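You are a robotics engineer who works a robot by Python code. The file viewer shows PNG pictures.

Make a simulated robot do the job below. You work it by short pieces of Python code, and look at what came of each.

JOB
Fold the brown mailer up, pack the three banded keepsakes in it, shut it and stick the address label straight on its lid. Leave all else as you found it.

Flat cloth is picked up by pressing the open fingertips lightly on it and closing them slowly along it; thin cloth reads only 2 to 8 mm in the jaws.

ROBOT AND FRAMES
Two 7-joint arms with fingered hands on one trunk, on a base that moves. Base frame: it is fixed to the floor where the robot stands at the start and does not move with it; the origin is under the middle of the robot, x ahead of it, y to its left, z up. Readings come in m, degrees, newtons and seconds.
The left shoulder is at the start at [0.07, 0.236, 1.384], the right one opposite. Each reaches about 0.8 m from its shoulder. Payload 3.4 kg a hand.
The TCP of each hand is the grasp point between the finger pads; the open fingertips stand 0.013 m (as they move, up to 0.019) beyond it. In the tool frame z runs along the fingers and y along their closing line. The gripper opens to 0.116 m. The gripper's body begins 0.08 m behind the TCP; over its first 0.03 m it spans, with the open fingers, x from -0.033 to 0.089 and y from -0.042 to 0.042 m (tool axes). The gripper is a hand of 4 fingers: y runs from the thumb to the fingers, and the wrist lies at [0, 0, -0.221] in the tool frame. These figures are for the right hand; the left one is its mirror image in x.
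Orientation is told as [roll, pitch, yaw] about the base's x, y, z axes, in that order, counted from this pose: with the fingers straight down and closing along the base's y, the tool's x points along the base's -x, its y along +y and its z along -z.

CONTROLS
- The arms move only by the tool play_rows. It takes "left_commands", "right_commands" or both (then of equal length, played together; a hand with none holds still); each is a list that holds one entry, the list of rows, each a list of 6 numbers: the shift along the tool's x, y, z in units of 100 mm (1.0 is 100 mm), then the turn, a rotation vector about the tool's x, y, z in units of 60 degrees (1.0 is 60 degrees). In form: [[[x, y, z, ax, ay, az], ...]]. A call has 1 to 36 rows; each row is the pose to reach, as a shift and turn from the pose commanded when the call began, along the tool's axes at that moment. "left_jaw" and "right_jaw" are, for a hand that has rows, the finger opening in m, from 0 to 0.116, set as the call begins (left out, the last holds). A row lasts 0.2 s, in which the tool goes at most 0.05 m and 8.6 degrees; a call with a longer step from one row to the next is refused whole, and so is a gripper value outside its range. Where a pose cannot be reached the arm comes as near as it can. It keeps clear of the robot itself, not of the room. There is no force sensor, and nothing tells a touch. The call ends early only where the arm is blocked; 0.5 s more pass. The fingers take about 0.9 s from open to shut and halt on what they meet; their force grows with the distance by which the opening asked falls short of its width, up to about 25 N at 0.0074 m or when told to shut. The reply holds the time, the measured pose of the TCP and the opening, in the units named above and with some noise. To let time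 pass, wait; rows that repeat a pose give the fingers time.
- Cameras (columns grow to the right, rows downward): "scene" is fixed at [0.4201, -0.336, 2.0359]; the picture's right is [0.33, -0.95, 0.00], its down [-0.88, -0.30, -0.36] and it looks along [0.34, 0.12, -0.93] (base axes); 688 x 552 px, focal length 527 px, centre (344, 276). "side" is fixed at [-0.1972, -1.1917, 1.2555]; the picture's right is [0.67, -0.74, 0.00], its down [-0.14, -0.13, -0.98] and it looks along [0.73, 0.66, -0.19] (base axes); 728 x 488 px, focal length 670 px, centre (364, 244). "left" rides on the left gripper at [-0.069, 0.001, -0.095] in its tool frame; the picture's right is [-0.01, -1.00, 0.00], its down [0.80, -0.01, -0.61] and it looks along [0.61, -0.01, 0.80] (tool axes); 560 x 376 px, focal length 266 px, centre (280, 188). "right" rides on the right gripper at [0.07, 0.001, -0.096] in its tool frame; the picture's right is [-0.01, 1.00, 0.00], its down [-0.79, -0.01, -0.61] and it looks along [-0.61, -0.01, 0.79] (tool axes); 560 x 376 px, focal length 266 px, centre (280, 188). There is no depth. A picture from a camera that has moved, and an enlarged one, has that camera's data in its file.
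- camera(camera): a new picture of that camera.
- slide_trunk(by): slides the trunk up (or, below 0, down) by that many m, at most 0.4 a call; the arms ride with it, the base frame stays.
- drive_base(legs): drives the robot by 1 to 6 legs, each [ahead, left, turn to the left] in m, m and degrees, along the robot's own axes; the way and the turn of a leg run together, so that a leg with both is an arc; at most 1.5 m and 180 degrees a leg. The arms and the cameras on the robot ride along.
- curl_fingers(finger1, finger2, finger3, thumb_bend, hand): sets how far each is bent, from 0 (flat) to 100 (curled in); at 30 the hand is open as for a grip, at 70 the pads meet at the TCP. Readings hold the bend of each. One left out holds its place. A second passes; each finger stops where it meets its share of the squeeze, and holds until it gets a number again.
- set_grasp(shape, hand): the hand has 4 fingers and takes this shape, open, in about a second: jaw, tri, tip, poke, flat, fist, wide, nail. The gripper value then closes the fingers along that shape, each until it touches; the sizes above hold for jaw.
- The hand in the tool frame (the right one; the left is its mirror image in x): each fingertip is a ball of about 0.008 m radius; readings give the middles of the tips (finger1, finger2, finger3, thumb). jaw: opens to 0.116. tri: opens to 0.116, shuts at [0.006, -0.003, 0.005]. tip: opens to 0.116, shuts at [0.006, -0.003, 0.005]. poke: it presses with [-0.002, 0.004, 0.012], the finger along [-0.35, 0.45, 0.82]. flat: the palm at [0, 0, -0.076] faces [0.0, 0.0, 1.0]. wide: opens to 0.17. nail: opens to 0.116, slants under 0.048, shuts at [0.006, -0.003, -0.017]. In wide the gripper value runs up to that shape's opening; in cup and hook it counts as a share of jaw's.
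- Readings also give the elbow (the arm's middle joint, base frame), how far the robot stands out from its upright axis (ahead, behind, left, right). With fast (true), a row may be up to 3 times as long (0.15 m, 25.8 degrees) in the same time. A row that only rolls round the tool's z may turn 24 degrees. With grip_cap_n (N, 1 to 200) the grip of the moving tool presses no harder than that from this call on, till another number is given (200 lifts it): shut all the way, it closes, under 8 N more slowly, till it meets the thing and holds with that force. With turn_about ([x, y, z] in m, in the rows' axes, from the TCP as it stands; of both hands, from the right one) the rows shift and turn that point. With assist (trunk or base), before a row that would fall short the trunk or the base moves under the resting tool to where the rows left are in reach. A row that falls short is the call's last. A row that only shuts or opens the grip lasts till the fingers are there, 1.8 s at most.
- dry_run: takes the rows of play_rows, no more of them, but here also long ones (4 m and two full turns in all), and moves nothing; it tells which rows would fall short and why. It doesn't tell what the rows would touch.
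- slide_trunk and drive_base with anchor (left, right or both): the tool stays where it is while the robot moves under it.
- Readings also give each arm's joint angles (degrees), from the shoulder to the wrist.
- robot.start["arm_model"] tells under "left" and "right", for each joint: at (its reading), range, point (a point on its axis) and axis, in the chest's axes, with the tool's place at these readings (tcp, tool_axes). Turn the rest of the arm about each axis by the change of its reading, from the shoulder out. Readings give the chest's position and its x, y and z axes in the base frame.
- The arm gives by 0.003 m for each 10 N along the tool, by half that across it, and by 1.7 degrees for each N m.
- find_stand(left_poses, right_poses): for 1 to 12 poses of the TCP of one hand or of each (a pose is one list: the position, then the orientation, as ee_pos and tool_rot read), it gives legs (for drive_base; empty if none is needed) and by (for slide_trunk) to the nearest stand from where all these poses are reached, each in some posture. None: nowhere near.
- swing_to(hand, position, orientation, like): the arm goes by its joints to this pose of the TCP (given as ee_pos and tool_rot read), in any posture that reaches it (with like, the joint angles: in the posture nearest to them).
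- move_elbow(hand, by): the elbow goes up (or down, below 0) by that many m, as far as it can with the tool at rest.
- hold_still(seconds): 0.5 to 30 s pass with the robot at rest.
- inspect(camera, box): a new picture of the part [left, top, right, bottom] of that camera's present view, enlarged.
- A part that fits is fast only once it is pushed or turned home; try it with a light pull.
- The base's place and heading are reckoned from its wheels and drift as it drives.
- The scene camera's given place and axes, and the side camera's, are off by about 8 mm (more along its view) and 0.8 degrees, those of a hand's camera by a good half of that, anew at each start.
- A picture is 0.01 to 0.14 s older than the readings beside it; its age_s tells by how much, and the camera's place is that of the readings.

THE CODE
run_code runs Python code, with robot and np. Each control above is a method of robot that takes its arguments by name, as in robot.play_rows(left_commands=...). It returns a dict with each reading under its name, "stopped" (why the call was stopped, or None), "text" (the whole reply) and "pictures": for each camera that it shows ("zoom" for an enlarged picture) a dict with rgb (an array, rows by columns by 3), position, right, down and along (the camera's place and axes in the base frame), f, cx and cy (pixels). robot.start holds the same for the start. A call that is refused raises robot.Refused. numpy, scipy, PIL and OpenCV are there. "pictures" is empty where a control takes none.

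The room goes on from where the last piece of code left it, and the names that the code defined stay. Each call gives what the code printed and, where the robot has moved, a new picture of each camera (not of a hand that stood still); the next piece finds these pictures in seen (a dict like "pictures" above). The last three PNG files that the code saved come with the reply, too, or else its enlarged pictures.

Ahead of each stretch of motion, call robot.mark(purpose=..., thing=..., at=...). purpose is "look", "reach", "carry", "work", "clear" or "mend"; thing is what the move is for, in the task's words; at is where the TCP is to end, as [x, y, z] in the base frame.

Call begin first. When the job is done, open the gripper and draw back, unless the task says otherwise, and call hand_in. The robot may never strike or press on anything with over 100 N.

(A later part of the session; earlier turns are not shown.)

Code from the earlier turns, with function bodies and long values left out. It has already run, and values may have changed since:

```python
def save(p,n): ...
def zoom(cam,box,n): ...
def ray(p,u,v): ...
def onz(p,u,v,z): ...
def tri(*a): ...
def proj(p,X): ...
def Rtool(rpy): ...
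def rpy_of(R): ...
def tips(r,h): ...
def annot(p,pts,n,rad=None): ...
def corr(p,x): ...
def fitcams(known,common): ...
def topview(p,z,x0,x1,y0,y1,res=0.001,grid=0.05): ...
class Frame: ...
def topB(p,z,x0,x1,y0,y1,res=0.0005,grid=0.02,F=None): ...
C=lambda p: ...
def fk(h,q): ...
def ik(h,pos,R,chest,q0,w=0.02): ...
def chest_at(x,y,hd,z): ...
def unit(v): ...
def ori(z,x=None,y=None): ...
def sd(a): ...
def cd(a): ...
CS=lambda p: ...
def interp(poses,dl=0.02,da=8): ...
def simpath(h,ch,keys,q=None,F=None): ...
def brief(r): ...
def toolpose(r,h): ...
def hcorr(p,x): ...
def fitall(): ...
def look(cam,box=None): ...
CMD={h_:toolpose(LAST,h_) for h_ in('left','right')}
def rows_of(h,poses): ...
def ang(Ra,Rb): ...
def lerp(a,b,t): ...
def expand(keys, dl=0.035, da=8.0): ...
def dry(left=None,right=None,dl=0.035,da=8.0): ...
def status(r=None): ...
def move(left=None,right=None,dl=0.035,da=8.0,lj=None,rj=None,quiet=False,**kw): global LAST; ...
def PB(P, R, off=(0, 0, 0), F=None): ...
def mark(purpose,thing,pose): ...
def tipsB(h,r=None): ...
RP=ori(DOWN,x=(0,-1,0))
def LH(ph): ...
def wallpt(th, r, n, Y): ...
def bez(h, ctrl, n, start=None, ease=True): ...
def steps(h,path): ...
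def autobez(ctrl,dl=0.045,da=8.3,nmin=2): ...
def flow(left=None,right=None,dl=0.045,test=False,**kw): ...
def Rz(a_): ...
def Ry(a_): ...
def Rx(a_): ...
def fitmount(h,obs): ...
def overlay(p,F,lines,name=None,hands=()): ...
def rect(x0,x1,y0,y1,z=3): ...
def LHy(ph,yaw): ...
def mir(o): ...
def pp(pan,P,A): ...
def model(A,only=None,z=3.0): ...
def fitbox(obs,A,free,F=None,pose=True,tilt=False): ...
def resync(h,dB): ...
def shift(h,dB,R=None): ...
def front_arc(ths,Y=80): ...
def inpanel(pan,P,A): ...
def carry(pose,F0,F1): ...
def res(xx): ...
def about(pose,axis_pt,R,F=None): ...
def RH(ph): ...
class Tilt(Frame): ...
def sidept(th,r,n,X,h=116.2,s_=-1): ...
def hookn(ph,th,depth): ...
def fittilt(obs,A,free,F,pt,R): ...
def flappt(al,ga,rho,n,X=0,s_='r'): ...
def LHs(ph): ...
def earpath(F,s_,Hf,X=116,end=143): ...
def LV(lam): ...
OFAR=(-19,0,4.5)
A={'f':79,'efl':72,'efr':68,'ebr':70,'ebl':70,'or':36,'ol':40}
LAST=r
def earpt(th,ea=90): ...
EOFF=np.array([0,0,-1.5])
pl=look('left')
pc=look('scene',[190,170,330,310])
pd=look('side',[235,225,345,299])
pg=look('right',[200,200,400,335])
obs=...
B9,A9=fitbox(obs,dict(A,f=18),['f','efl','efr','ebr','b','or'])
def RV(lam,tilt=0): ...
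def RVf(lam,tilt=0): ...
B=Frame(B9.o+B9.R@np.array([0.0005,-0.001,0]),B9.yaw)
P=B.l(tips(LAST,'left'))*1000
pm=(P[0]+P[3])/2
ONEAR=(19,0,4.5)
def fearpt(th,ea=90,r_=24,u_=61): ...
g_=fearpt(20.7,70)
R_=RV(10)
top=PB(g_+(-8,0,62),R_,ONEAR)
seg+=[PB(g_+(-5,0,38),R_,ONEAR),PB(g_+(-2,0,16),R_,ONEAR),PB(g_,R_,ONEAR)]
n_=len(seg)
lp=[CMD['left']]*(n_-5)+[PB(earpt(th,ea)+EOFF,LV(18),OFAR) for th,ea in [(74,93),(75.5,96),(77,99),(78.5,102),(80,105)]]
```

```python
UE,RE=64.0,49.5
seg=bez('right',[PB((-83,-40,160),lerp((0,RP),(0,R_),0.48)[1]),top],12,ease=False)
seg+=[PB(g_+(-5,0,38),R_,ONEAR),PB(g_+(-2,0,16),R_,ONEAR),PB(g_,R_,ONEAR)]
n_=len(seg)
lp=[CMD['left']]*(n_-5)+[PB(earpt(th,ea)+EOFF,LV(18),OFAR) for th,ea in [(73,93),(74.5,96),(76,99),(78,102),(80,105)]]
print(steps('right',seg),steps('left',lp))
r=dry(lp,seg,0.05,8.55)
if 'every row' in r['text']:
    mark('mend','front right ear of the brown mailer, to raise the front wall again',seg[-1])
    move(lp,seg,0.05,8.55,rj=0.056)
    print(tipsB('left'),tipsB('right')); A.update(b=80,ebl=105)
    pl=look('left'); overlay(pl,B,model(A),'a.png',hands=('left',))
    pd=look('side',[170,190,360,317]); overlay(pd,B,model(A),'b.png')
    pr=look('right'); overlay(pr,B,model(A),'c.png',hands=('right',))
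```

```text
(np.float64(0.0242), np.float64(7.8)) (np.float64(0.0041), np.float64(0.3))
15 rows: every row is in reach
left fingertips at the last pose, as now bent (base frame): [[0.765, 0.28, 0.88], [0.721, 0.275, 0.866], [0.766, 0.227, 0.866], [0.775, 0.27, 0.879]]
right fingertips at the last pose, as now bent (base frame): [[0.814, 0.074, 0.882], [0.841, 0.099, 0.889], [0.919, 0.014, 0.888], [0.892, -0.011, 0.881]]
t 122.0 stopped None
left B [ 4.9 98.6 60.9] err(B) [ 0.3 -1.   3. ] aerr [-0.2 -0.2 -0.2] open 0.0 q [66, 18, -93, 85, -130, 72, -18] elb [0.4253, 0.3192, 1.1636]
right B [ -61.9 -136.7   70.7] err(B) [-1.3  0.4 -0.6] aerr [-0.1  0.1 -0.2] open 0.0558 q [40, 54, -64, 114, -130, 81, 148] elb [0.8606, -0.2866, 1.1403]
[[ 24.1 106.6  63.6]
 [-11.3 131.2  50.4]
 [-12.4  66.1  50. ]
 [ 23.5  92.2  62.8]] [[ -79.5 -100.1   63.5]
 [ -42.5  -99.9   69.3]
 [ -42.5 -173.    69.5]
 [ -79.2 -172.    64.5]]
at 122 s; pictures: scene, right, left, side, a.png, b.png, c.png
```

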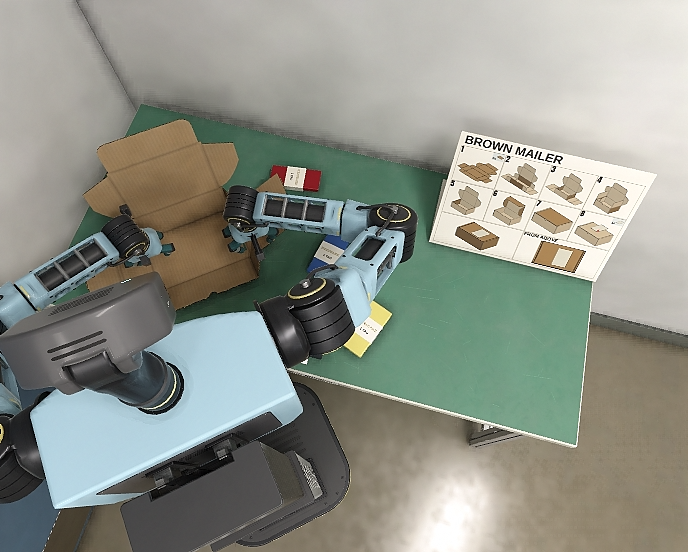

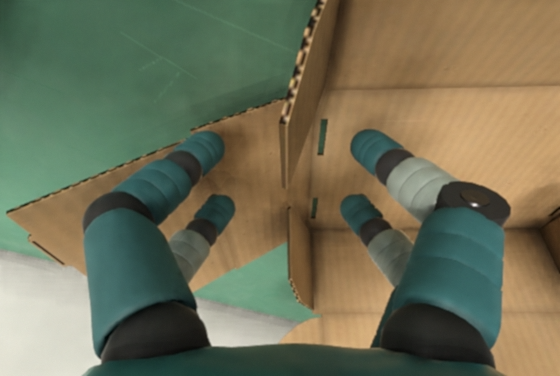

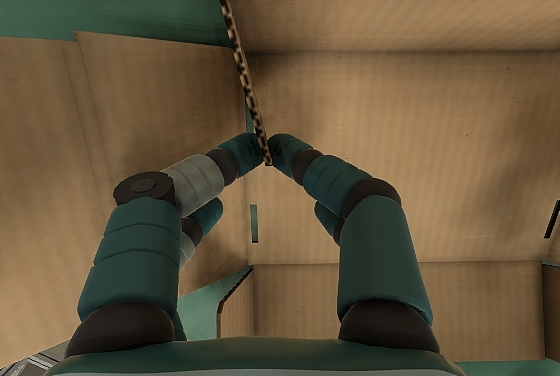

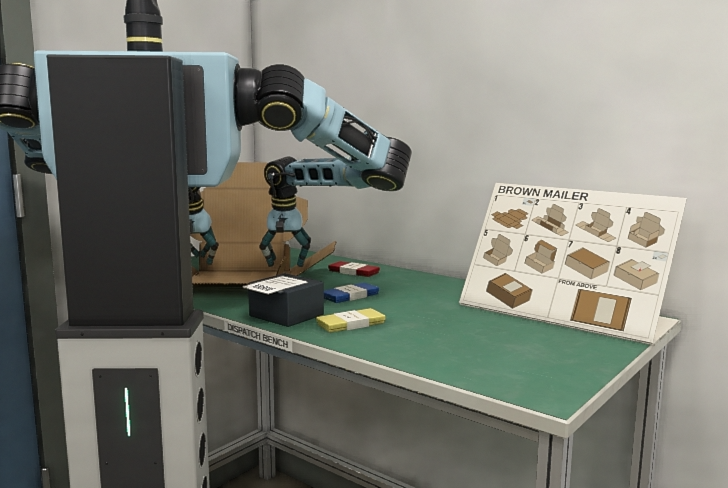

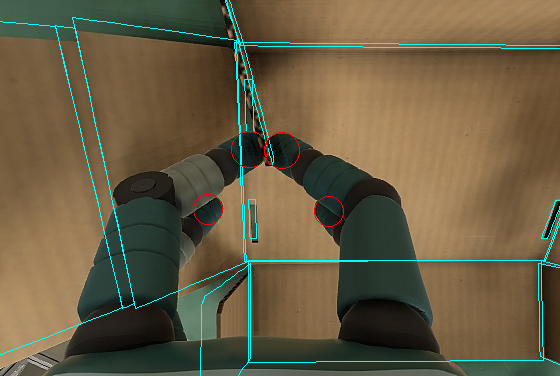

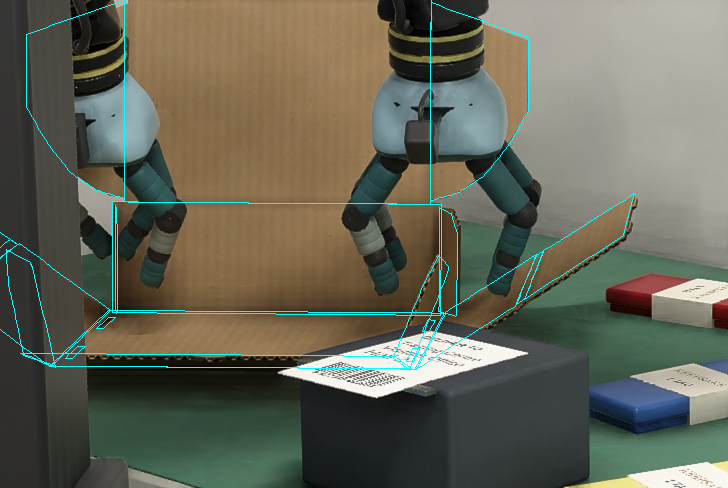

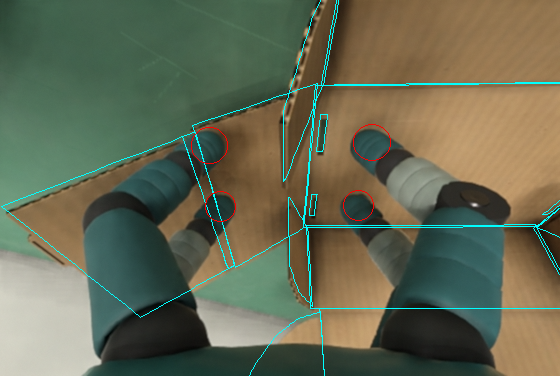

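```python
mark('reach','front right ear of the brown mailer',CMD['right'])
r=robot.curl_fingers(finger1=72,thumb_bend=72,hand='right'); LAST=r
print(r['right_bend'],r['right_fingertips']); print(tipsB('right')); print(r['left_bend'],tipsB('left')); status()
pe=look('left',[190,60,400,201]); save(pe,'a.png'); pg=look('right',[190,60,430,221]); save(pg,'b.png'); pd=look('side',[245,225,335,285]); save(pd,'c.png')
```

```text
[69.0, 51.0, 51.0, 70.0] [[0.0187, 0.009, 0.0034], [-0.0187, 0.0369, 0.0046], [-0.019, -0.0362, 0.0046], [0.0179, -0.006, 0.0041]]
[[ -79.7 -127.4   64.1]
 [ -42.6  -99.6   69.4]
 [ -42.5 -172.7   69.5]
 [ -78.8 -142.4   63.6]]
[71.0, 53.0, 53.0, 71.0] [[ 24.3 106.1  64.2]
 [-11.4 131.3  50.2]
 [-12.2  66.2  49.7]
 [ 23.   91.5  62.1]]
t 123.3 stopped None
left B [ 4.9 98.7 60.7] err(B) [ 0.3 -0.9  2.8] aerr [-0.1 -0.3 -0. ] open 0.0 q [66, 18, -93, 86, -130, 72, -18] elb [0.4253, 0.3192, 1.1636]
right B [ -61.9 -136.4   70.7] err(B) [-1.3  0.6 -0.6] aerr [-0.   0.  -0.2] open 0.0016 q [40, 54, -64, 114, -130, 81, 148] elb [0.8606, -0.2866, 1.1403]
at 123 s; pictures: scene, right, side, a.png, b.png, c.png
```

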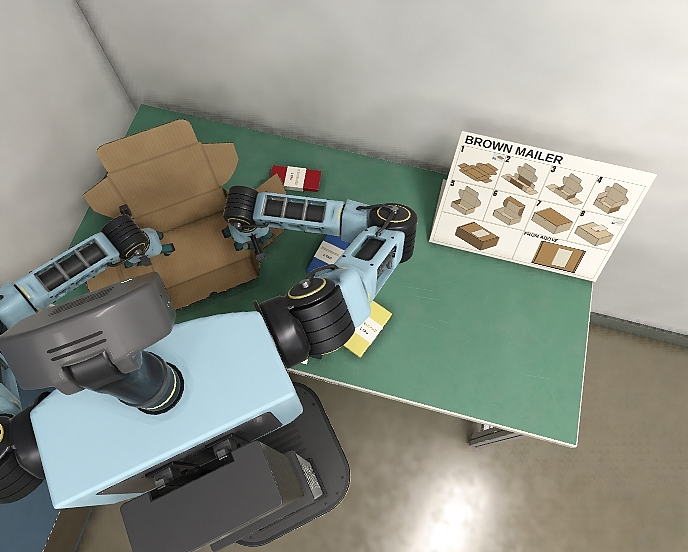

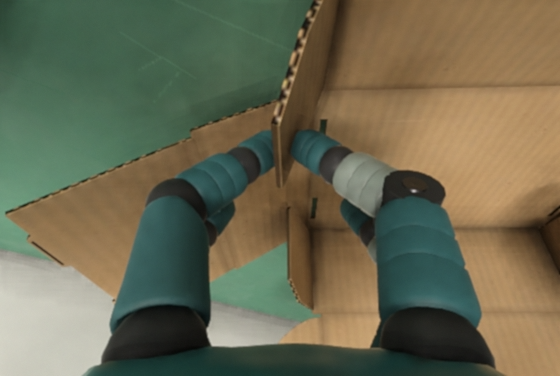

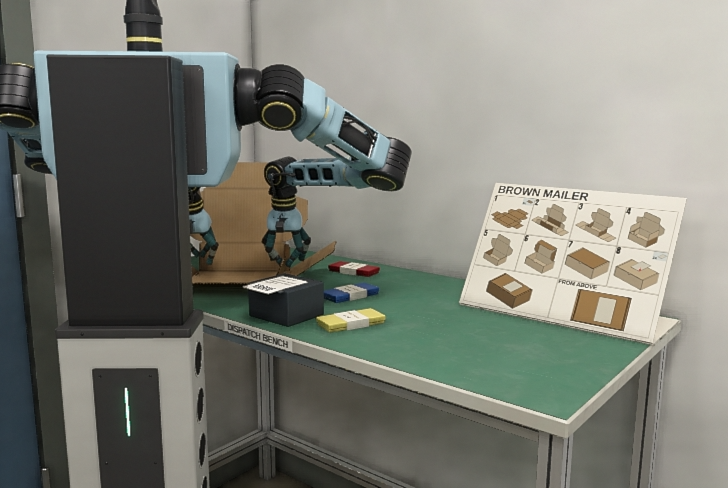

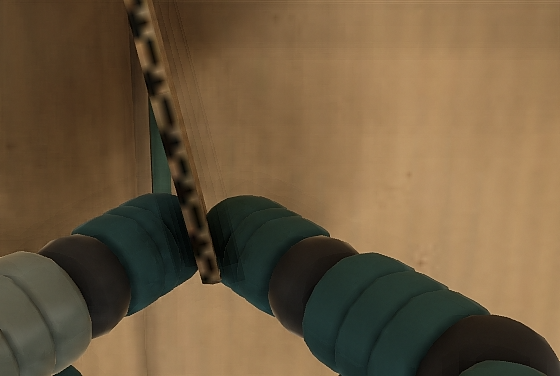

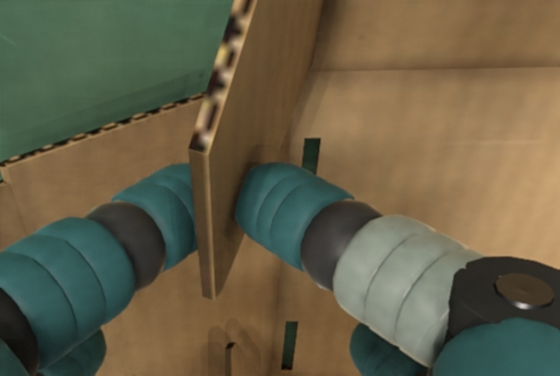

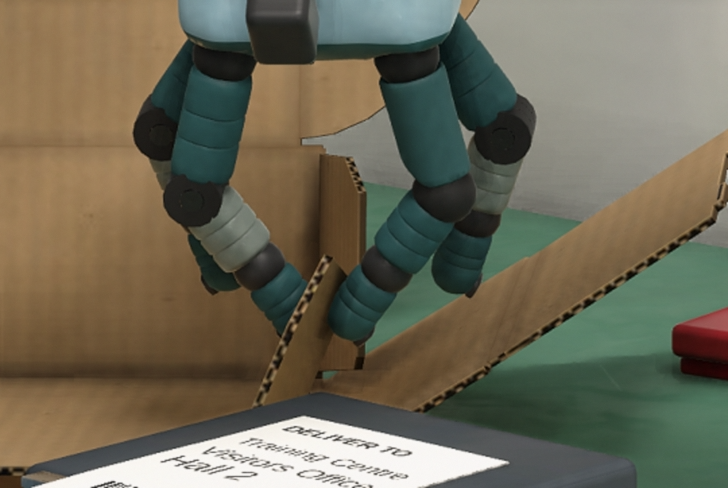

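```python
mark('work','front wall of the brown mailer',PB(fearpt(85,90,24.8,60.3),R_,ONEAR))
r=robot.curl_fingers(finger2=41,hand='left'); LAST=r
print(r['left_bend'],tipsB('left'))
ROFF=np.array([0.7,-2.0,-1.0])
path=[PB(fearpt(th,ea,24.8,60.3)+ROFF,R_,ONEAR) for th,ea in [(27,72),(34,72),(41,73),(48,75)]]
move(None,path,0.04,8)
print(tipsB('right'),fearpt(48,75,24.8,60.3)); A.update(f=48,efr=75)
pl=look('left'); overlay(pl,B,model(A),'a.png',hands=('left',))
pd=look('side',[170,190,360,317]); overlay(pd,B,model(A),'b.png')
pr=look('right'); overlay(pr,B,model(A),'c.png',hands=('right',))
```

```text
[71.0, 42.0, 53.0, 71.0] [[ 23.5 106.   64.1]
 [-12.  147.1  50.2]
 [-12.2  66.2  49.5]
 [ 25.2  90.3  63. ]]
t 126.2 stopped None
left B [ 4.7 98.7 60.5] err(B) [ 0.2 -0.9  2.6] aerr [-0.2 -0.2 -0. ] open 0.0 q [66, 18, -93, 85, -130, 72, -18] elb [0.4254, 0.3185, 1.1606]
right B [ -32.3 -135.2   65.4] err(B) [-1.3 -1.4 -0.2] aerr [ 0.   0.2 -0.2] open 0.0 q [43, 50, -64, 106, -129, 81, 144] elb [0.8593, -0.2635, 1.136]
[[ -49.9 -124.9   58. ]
 [ -13.   -98.4   64.1]
 [ -12.9 -171.5   64.1]
 [ -50.2 -139.7   58.9]] [ -49.6097 -131.8068   58.9037]
at 126 s; pictures: scene, right, side, a.png, b.png, c.png
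```

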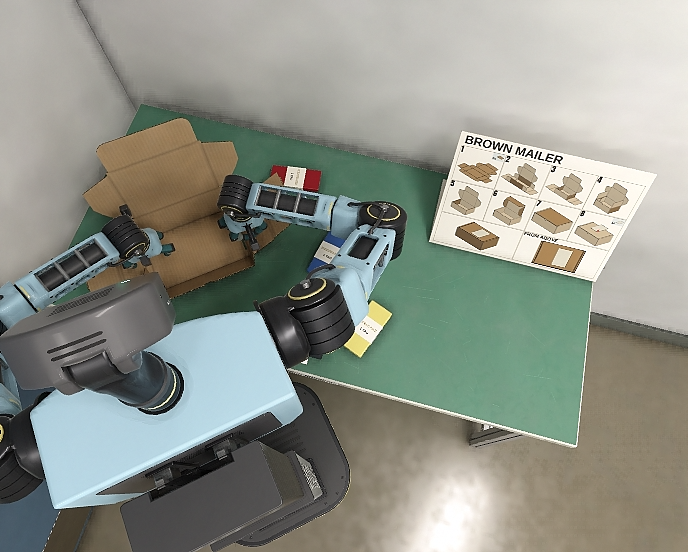

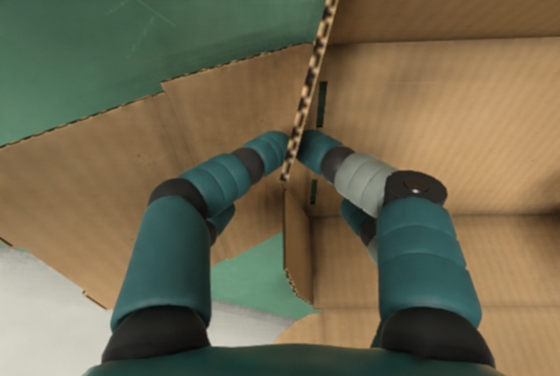

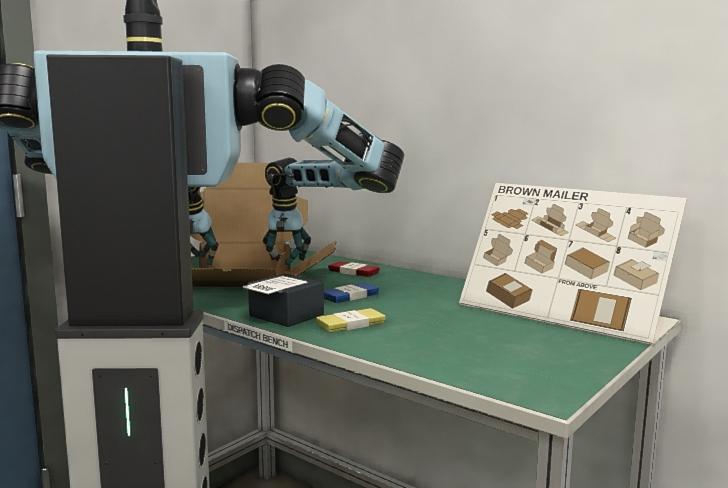

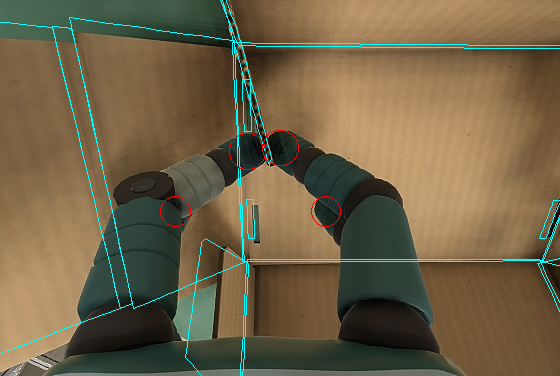

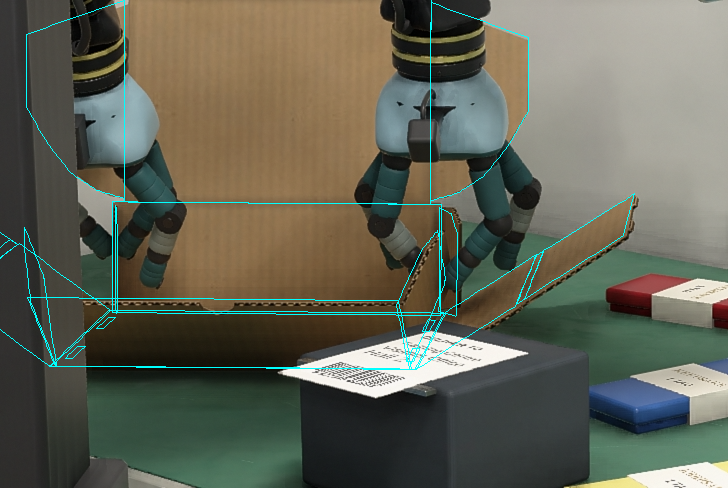

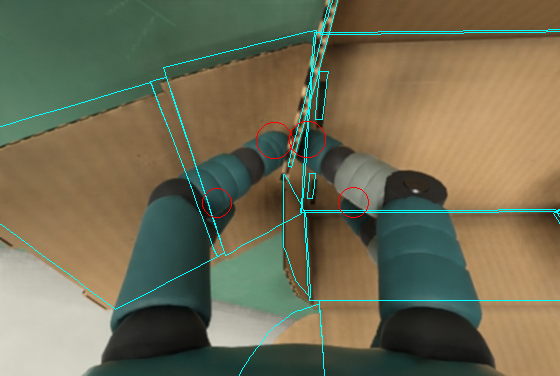

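```python
UE,RE=64.9,49.5
rp=[PB(fearpt(th,ea,24.8,60.3)+ROFF*np.array([1,0.5,1.5]),R_,ONEAR) for th,ea in [(55,78),(62,82),(69,86),(75,89),(80,90),(85,90)]]
lp=[CMD['left']]*3+[PB(earpt(th,105)+EOFF,LV(18),OFAR) for th in (82,84,86)]
mark('work','front and back walls of the brown mailer',rp[-1])
move(lp,rp,0.04,8)
print(tipsB('right'),fearpt(85,90,24.8,60.3),tipsB('left')); A.update(f=85,efr=90,b=85)
pl=look('left'); overlay(pl,B,model(A),'a.png',hands=('left',))
pd=look('side',[170,190,360,317]); overlay(pd,B,model(A),'b.png')
pr=look('right'); overlay(pr,B,model(A),'c.png',hands=('right',))
```

```text
t 127.8 stopped None
left B [-1.5 99.2 53.7] err(B) [ 0.8 -0.2  1.5] aerr [-0.1 -0.3 -0.1] open 0.0 q [65, 18, -94, 86, -132, 72, -16] elb [0.4225, 0.3171, 1.1605]
right B [  -1.5 -117.8   38.7] err(B) [-1.8 -0.6  1. ] aerr [-0.1  0.2 -0.1] open 0.0 q [44, 41, -65, 94, -131, 78, 141] elb [0.8537, -0.2299, 1.1208]
[[ -19.1 -107.4   31.3]
 [  17.7  -80.9   37.3]
 [  17.9 -154.    37.5]
 [ -19.4 -122.2   32.2]] [ -18.3909 -116.2      31.4611] [[ 17.1 106.5  57.4]
 [-18.3 147.6  43.5]
 [-18.6  66.7  42.7]
 [ 18.3  91.9  55.4]]
at 128 s; pictures: scene, right, left, side, a.png, b.png, c.png
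```

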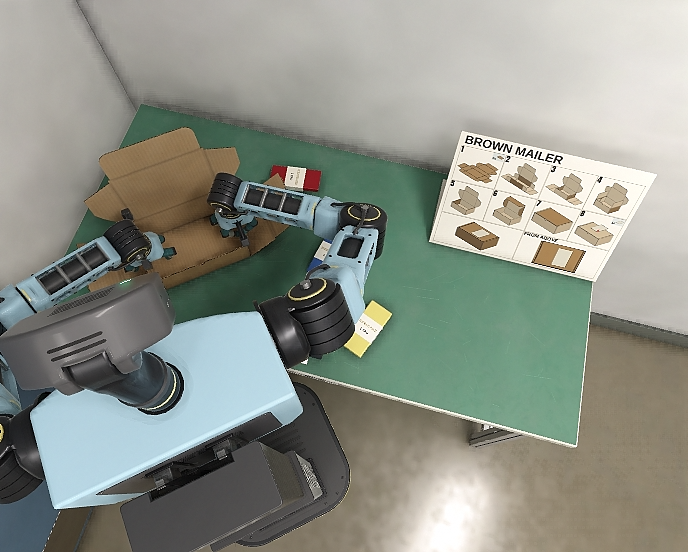

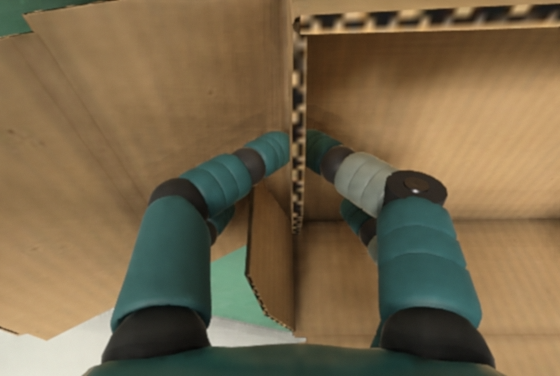

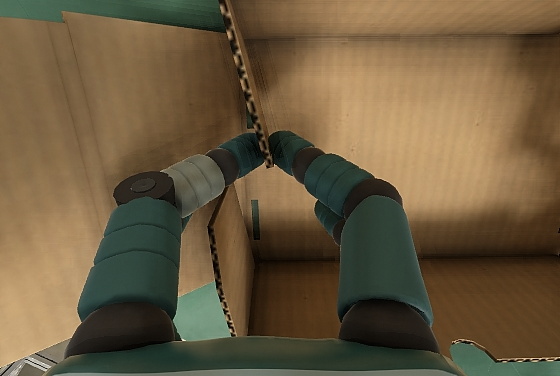

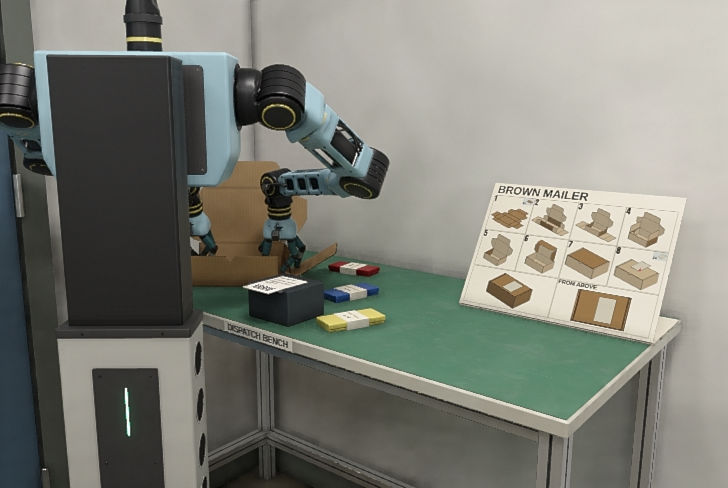

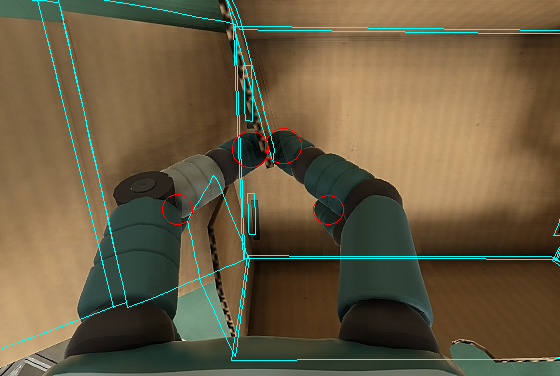

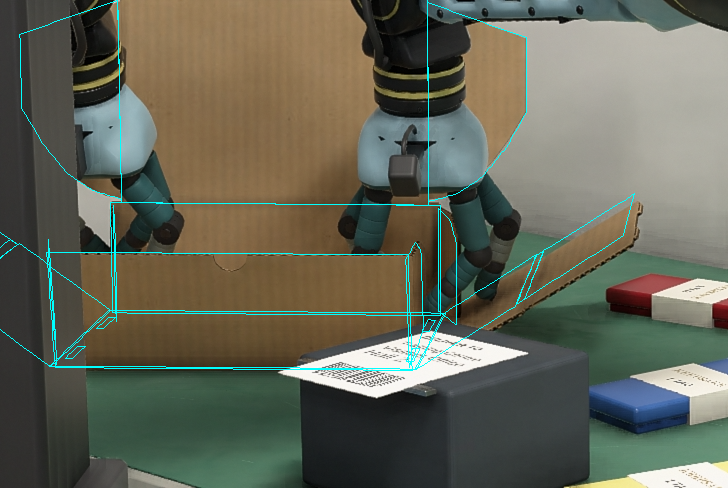

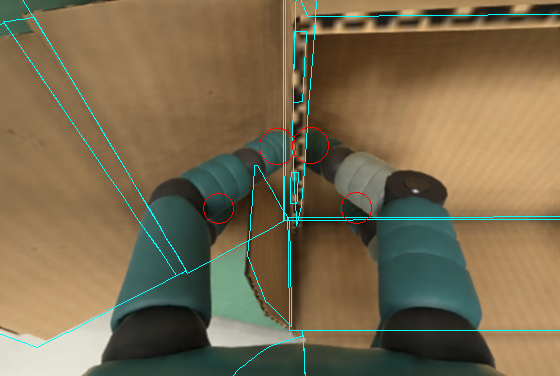

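```python
mark('work','free ears of the brown mailer',CMD['right'])
r=robot.curl_fingers(finger3=69,hand='right'); LAST=r
print(r['right_bend'],tipsB('right'))
r=robot.curl_fingers(finger2=68,hand='left'); LAST=r
print(r['left_bend'],tipsB('left'))
pl=look('left'); save(pl,'a.png'); pr=look('right'); save(pr,'b.png')
```

```text
[70.0, 51.0, 67.0, 71.0] [[ -18.8 -109.5   31.1]
 [  18.1  -80.8   37.2]
 [  18.6 -129.7   37.7]
 [ -19.9 -124.7   31.1]]
[70.0, 63.0, 53.0, 72.0] [[ 17.3 107.8  56.1]
 [-17.5 117.   41.9]
 [-19.   66.6  42.3]
 [ 17.2  93.4  56.6]]
at 131 s; pictures: scene, side, a.png, b.png
```

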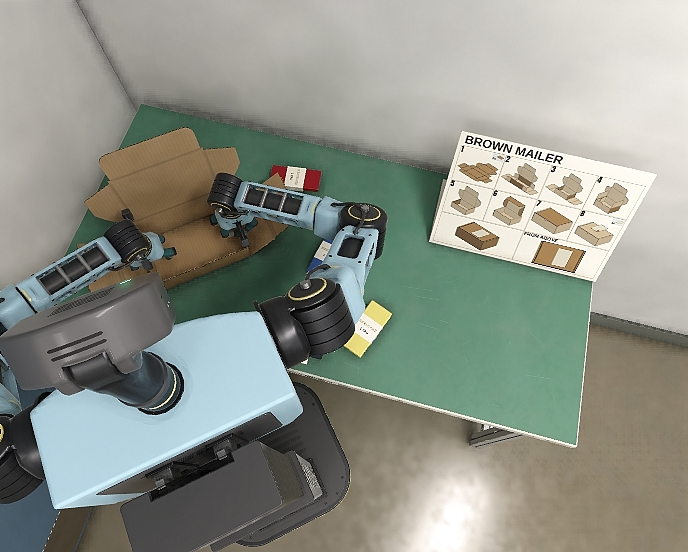

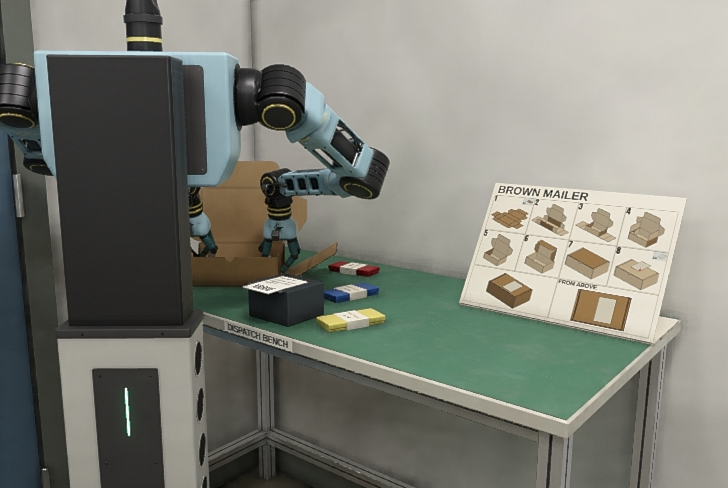

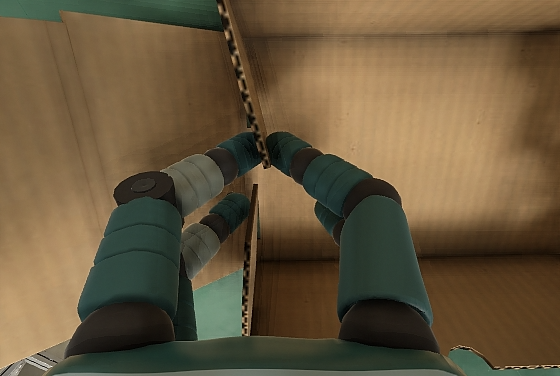

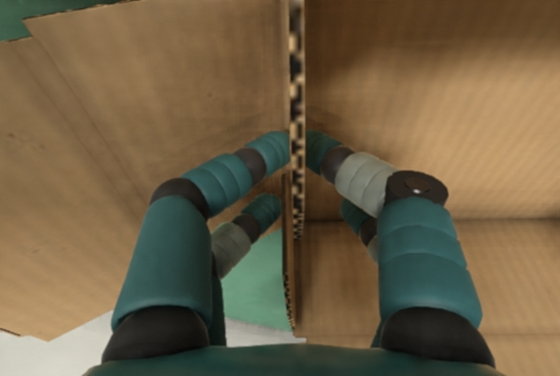

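```python
rp=[PB(fearpt(th,90,24.8,60.3)+ROFF*np.array([1,0.5,1.5]),R_,ONEAR) for th in (88,90.5)]
lp=[PB(earpt(th,105)+EOFF,LV(18),OFAR) for th in (88,90.5)]
mark('work','front and back walls of the brown mailer',rp[-1])
move(lp,rp,0.04,8)
print(LAST['left_bend'],tipsB('left'),LAST['right_bend'],tipsB('right'))
A.update(f=90,b=90,efl=100,ebr=87)
pl=look('left'); overlay(pl,B,model(A),'a.png',hands=('left',))
pd=look('side',[170,190,360,317]); overlay(pd,B,model(A),'b.png')
pr=look('right'); overlay(pr,B,model(A),'c.png',hands=('right',))
```

```text
t 131.4 stopped None
left B [-6.  98.9 48.6] err(B) [ 0.3 -0.5  1.2] aerr [-0.1 -0.3 -0. ] open 0.0 q [65, 19, -94, 87, -132, 71, -16] elb [0.4167, 0.3177, 1.1569]
right B [   0.3 -118.2   32. ] err(B) [-2.5 -1.  -0. ] aerr [ 0.   0.1 -0.1] open 0.0 q [44, 41, -66, 93, -132, 77, 140] elb [0.8528, -0.2294, 1.121]
[70.0, 63.0, 53.0, 72.0] [[ 13.2 107.7  51.4]
 [-22.7 116.   37.4]
 [-23.1  66.3  37.6]
 [ 13.1  93.3  51.9]] [69.0, 51.0, 68.0, 73.0] [[ -17.6 -108.1   24.3]
 [  19.6  -81.4   30.7]
 [  19.9 -128.6   30.6]
 [ -18.  -122.4   26.8]]
at 131 s; pictures: scene, right, left, side, a.png, b.png, c.png
```

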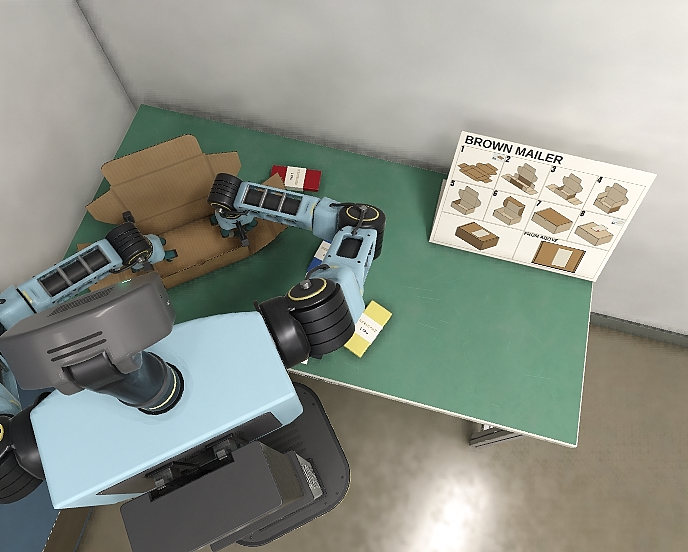

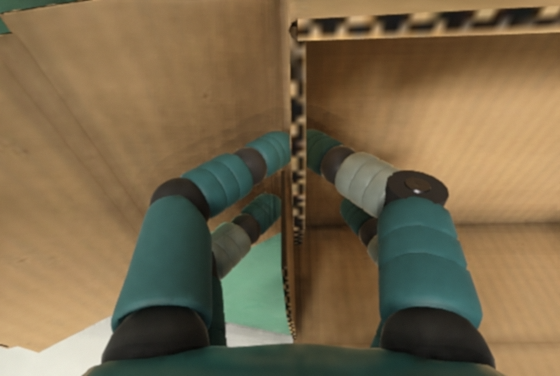

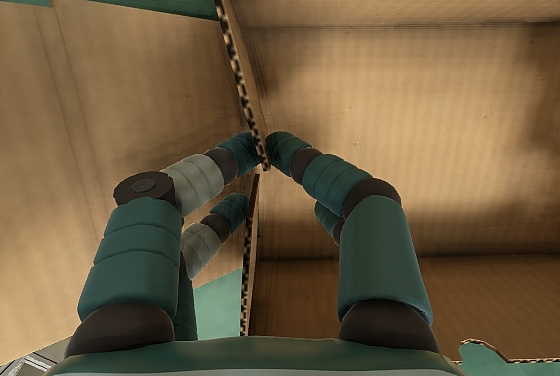

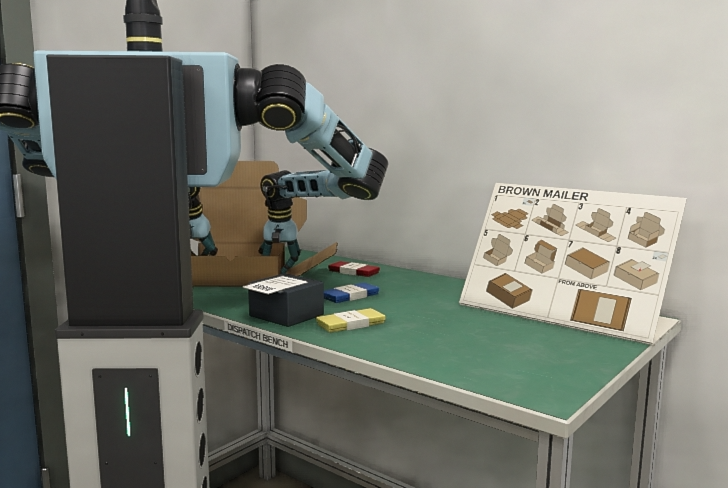

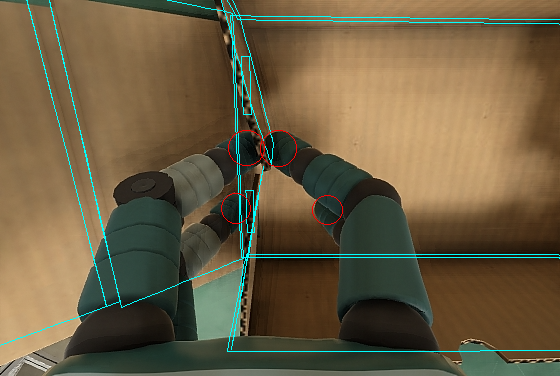

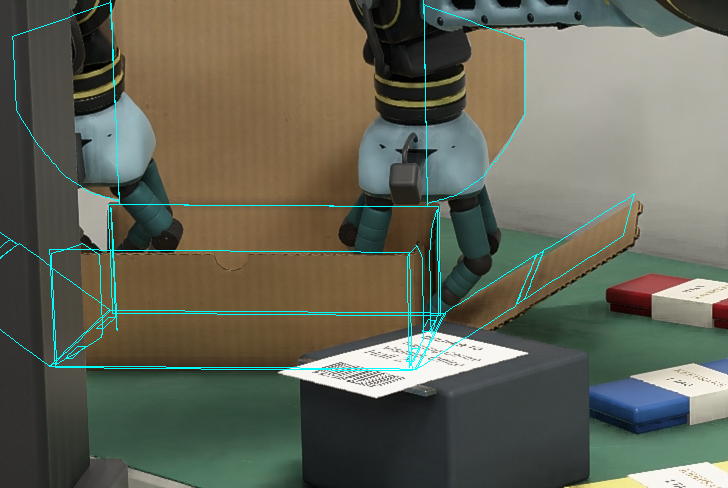

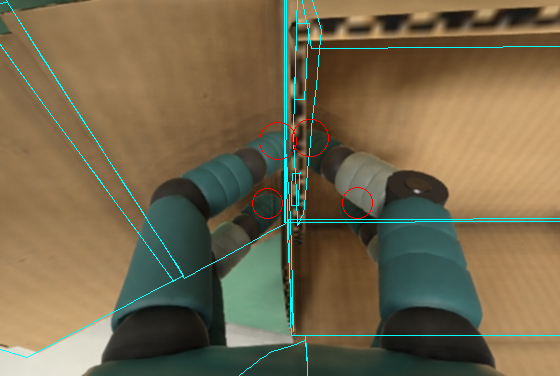

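```python
mark('reach','front left ear of the brown mailer',CMD['left'])
r=robot.curl_fingers(finger2=72,finger3=72,hand='left'); LAST=r
print(r['left_bend'],tipsB('left')); status()
pl=look('left'); save(pl,'a.png'); save(look('left',[190,100,400,241]),'b.png'); pc=look('scene',[80,130,320,322]); overlay(pc,B,model(A),'c.png')
```

```text
[70.0, 67.0, 71.0, 71.0] [[ 12.4 107.6  51.2]
 [-22.8 110.7  36.7]
 [-24.1  91.7  39.6]
 [ 12.8  91.8  51.1]]
t 132.8 stopped None
left B [-6.8 98.8 48.4] err(B) [-0.5 -0.6  1. ] aerr [-0.1 -0.2 -0.1] open 0.0 q [64, 19, -94, 87, -132, 71, -16] elb [0.4189, 0.32, 1.1548]
right B [   0.5 -118.7   31.9] err(B) [-2.4 -1.5 -0.1] aerr [ 0.   0.1 -0.1] open 0.0 q [44, 41, -66, 93, -132, 77, 140] elb [0.8528, -0.2294, 1.121]
at 133 s; pictures: scene, side, a.png, b.png, c.png
```

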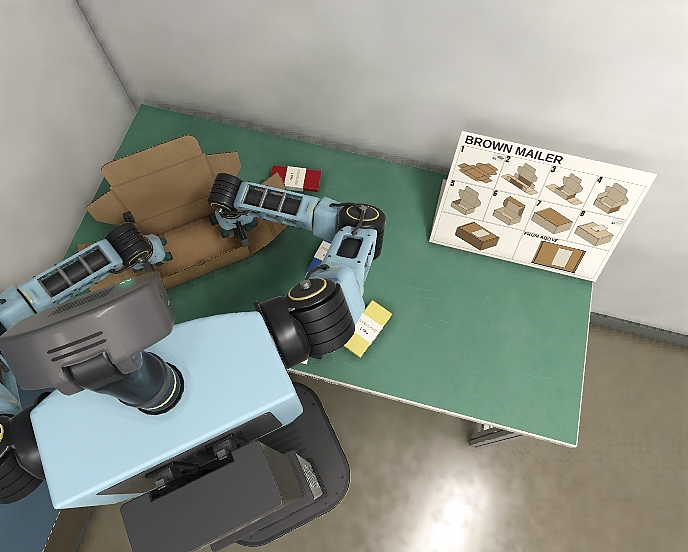

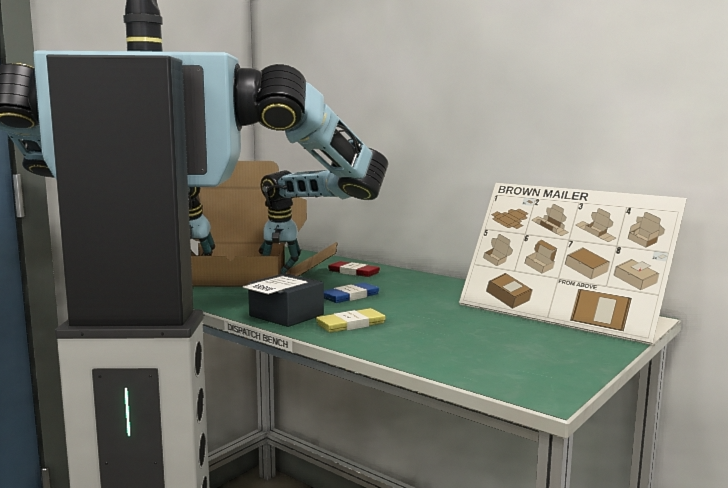

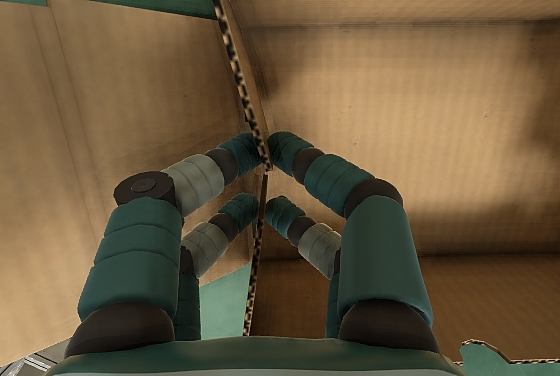

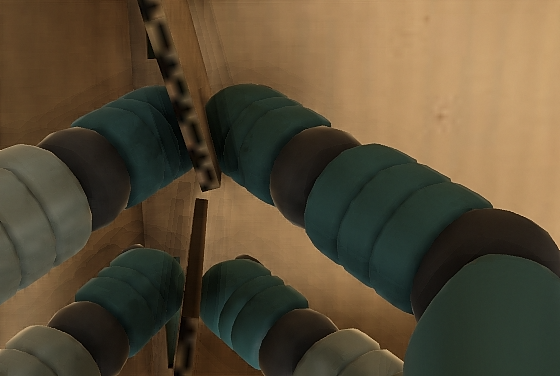

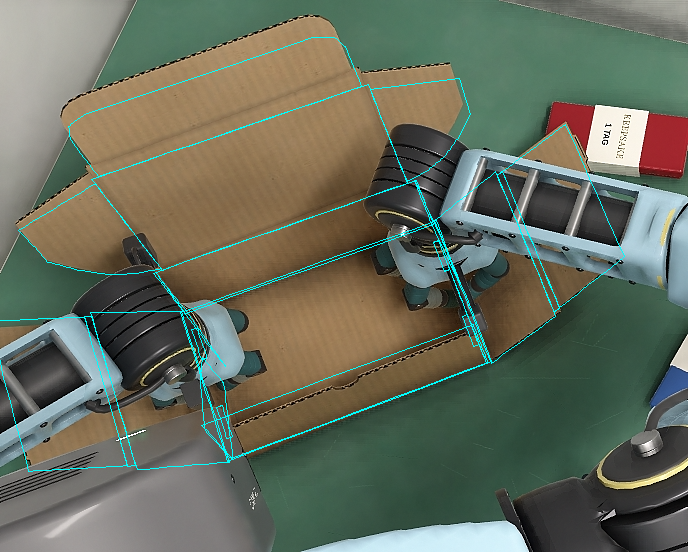

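```python
pc=look('scene',[150,190,290,302]); save(pc,'a.png')
pd=look('side',[185,220,345,327]); save(pd,'b.png')
pl=look('left'); pr=look('right'); pe=look('right',[200,0,480,188]); save(pe,'c.png')
```

```text
at 133 s; pictures: a.png, b.png, c.png
```

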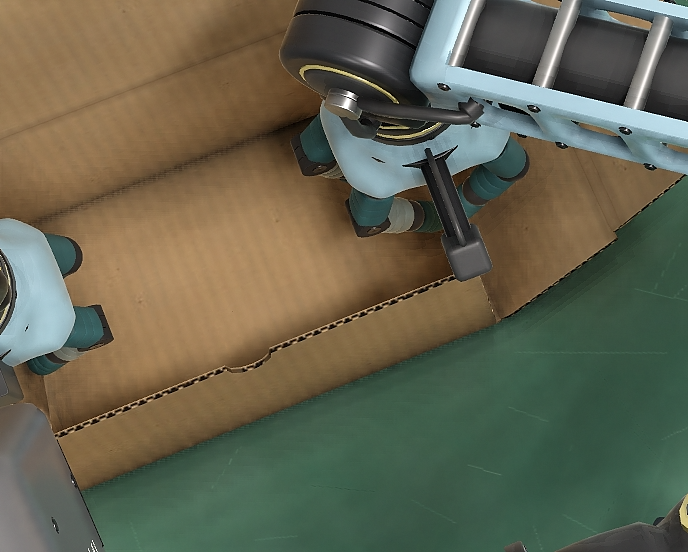

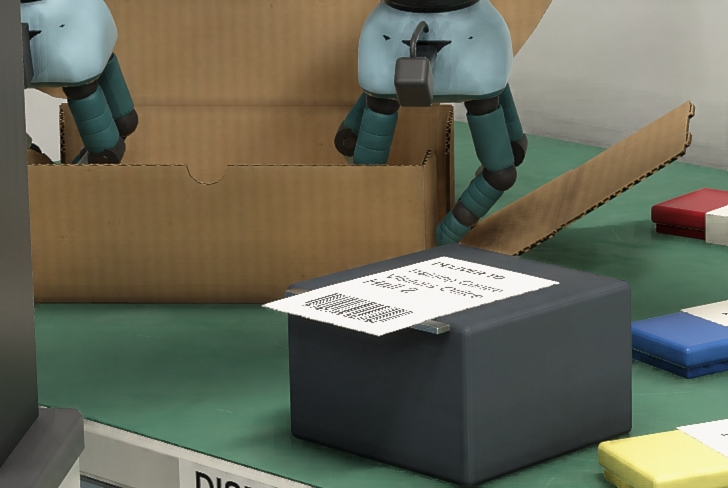

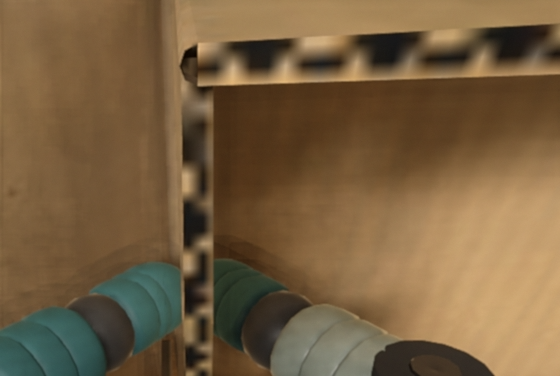

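```python
ps2=look('scene',[80,130,320,322])
obs=[(pc,'base',(-77.8,-118,1.0),(499,322)),(pc,'f',(-155,116.2,1.5),(54,435)),(pc,'f',(-155,11,1.5),(227,369)),(pc,'f',(-155,-11,1.5),(270,352)),(pc,'or',(-77.4,-198,3),(613,236)),
(pd,'f',(-155,11,1.5),(187,165)),(pd,'f',(-155,-11,1.5),(225,165)),(pd,'b',(154.8,116.2,3),(62,104)),(pd,'ir',(70.4,-280.8,3),(690,101)),(pd,'efr',(-136.5,-187.5,1.5),(431,150)),
(pe,'f',(-155,-116.2,1.5),(197,64)),(ps2,'dr',(272.8,-177.3,3),(450,65)),(ps2,'dl',(272.8,177.3,3),(17,222)),(ps2,'ir',(70.4,-280.8,3),(566,125)),
(pl,'ol',(77.4,198,3),(48,0))]
B10,A10=fitbox(obs[:-1],A,['f','b','or','lid'])
print(B10.o,B10.yaw)
overlay(pc,B10,model(A10),'a.png');overlay(pd,B10,model(A10),'b.png');overlay(ps2,B10,model(A10),'c.png')
```

```text
pose shift [ 0.8 -1.7  1.7] {'f': np.float64(84.8), 'b': np.float64(81.2), 'or': np.float64(30.6), 'lid': np.float64(8.9)} res [  1.9  -1.  -18.9   8.5   1.   -1.4   1.4  -1.7   1.7  -0.9   1.    0.    2.5   0.1   0.4  -0.    1.    0.2   4.4   4.7  -2.2  -3.2   1.4  -2.3  -0.7   1.7
   0.7  -5.2]
[0.821  0.1853 0.818 ] 44.00187721689972
at 133 s; pictures: a.png, b.png, c.png
```

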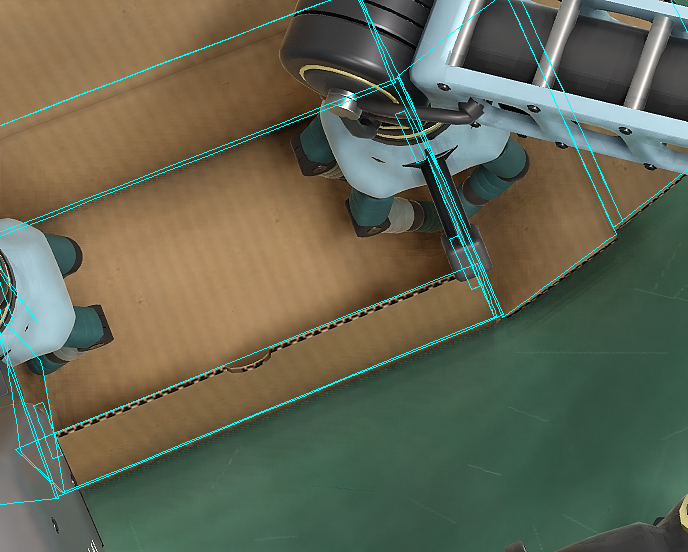

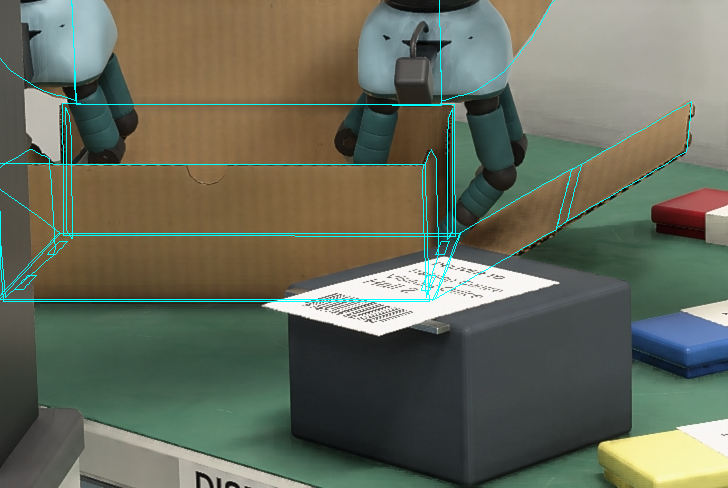

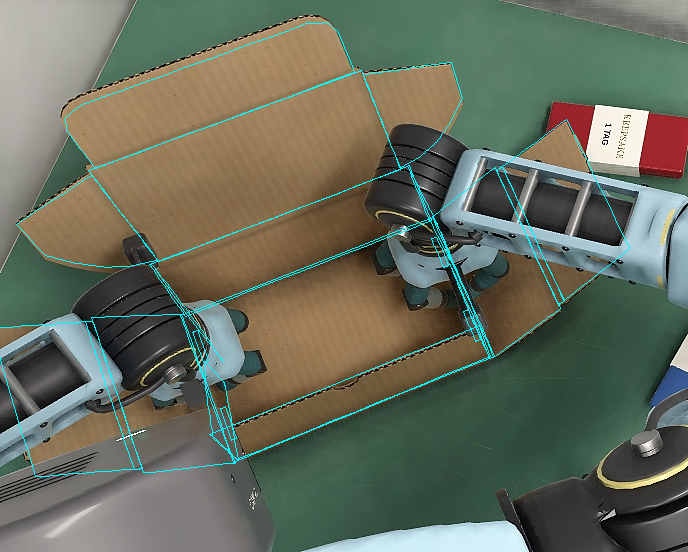

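```python
ob=[o_ for i_,o_ in enumerate(obs[:-1]) if i_!=1]
B10,A10=fitbox(ob,dict(A,lid=0),['f','b','or'])
print(B10.o,B10.yaw)
P=B10.l(tips(LAST,'left'))*1000; print(P.round(1)); print(inpanel('ebl',(P[0]+P[3])/2,A10).round(1),inpanel('efl',(P[1]+P[2])/2,A10).round(1))
P=B10.l(tips(LAST,'right'))*1000; print(P.round(1)); print(inpanel('efr',(P[0]+P[3])/2,A10).round(1))
overlay(pc,B10,model(A10),'a.png');overlay(pl,B10,model(A10),'b.png',hands=('left',));overlay(pr,B10,model(A10),'c.png',hands=('right',))
```

```text
pose shift [ 2.4 -0.2  1.2] {'f': np.float64(84.1), 'b': np.float64(87.2), 'or': np.float64(30.4)} res [-0.4 -0.7 -1.4 -1.1 -0.9 -1.3 -0.1  0.1 -1.1 -0.1  0.4  0.  -1.6  0.4  0.5  0.8  2.8  4.   0.4 -3.9  1.4 -0.8 -2.1  0.5  0.6 -4.1]
[0.8212 0.1874 0.818 ] 43.46979603394394
[[ 12.2 107.6  51.2]
 [-22.8 111.5  36.7]
 [-24.6  92.5  39.6]
 [ 12.4  91.8  51.1]]
[122.8 184.6   0.3] [-107.3  173.9    5.8]
[[ -22.1 -107.9   24.2]
 [  15.7  -81.9   30.6]
 [  15.1 -129.1   30.5]
 [ -22.7 -122.2   26.7]]
[ -94.6 -172.3    2.7]
at 133 s; pictures: a.png, b.png, c.png
```

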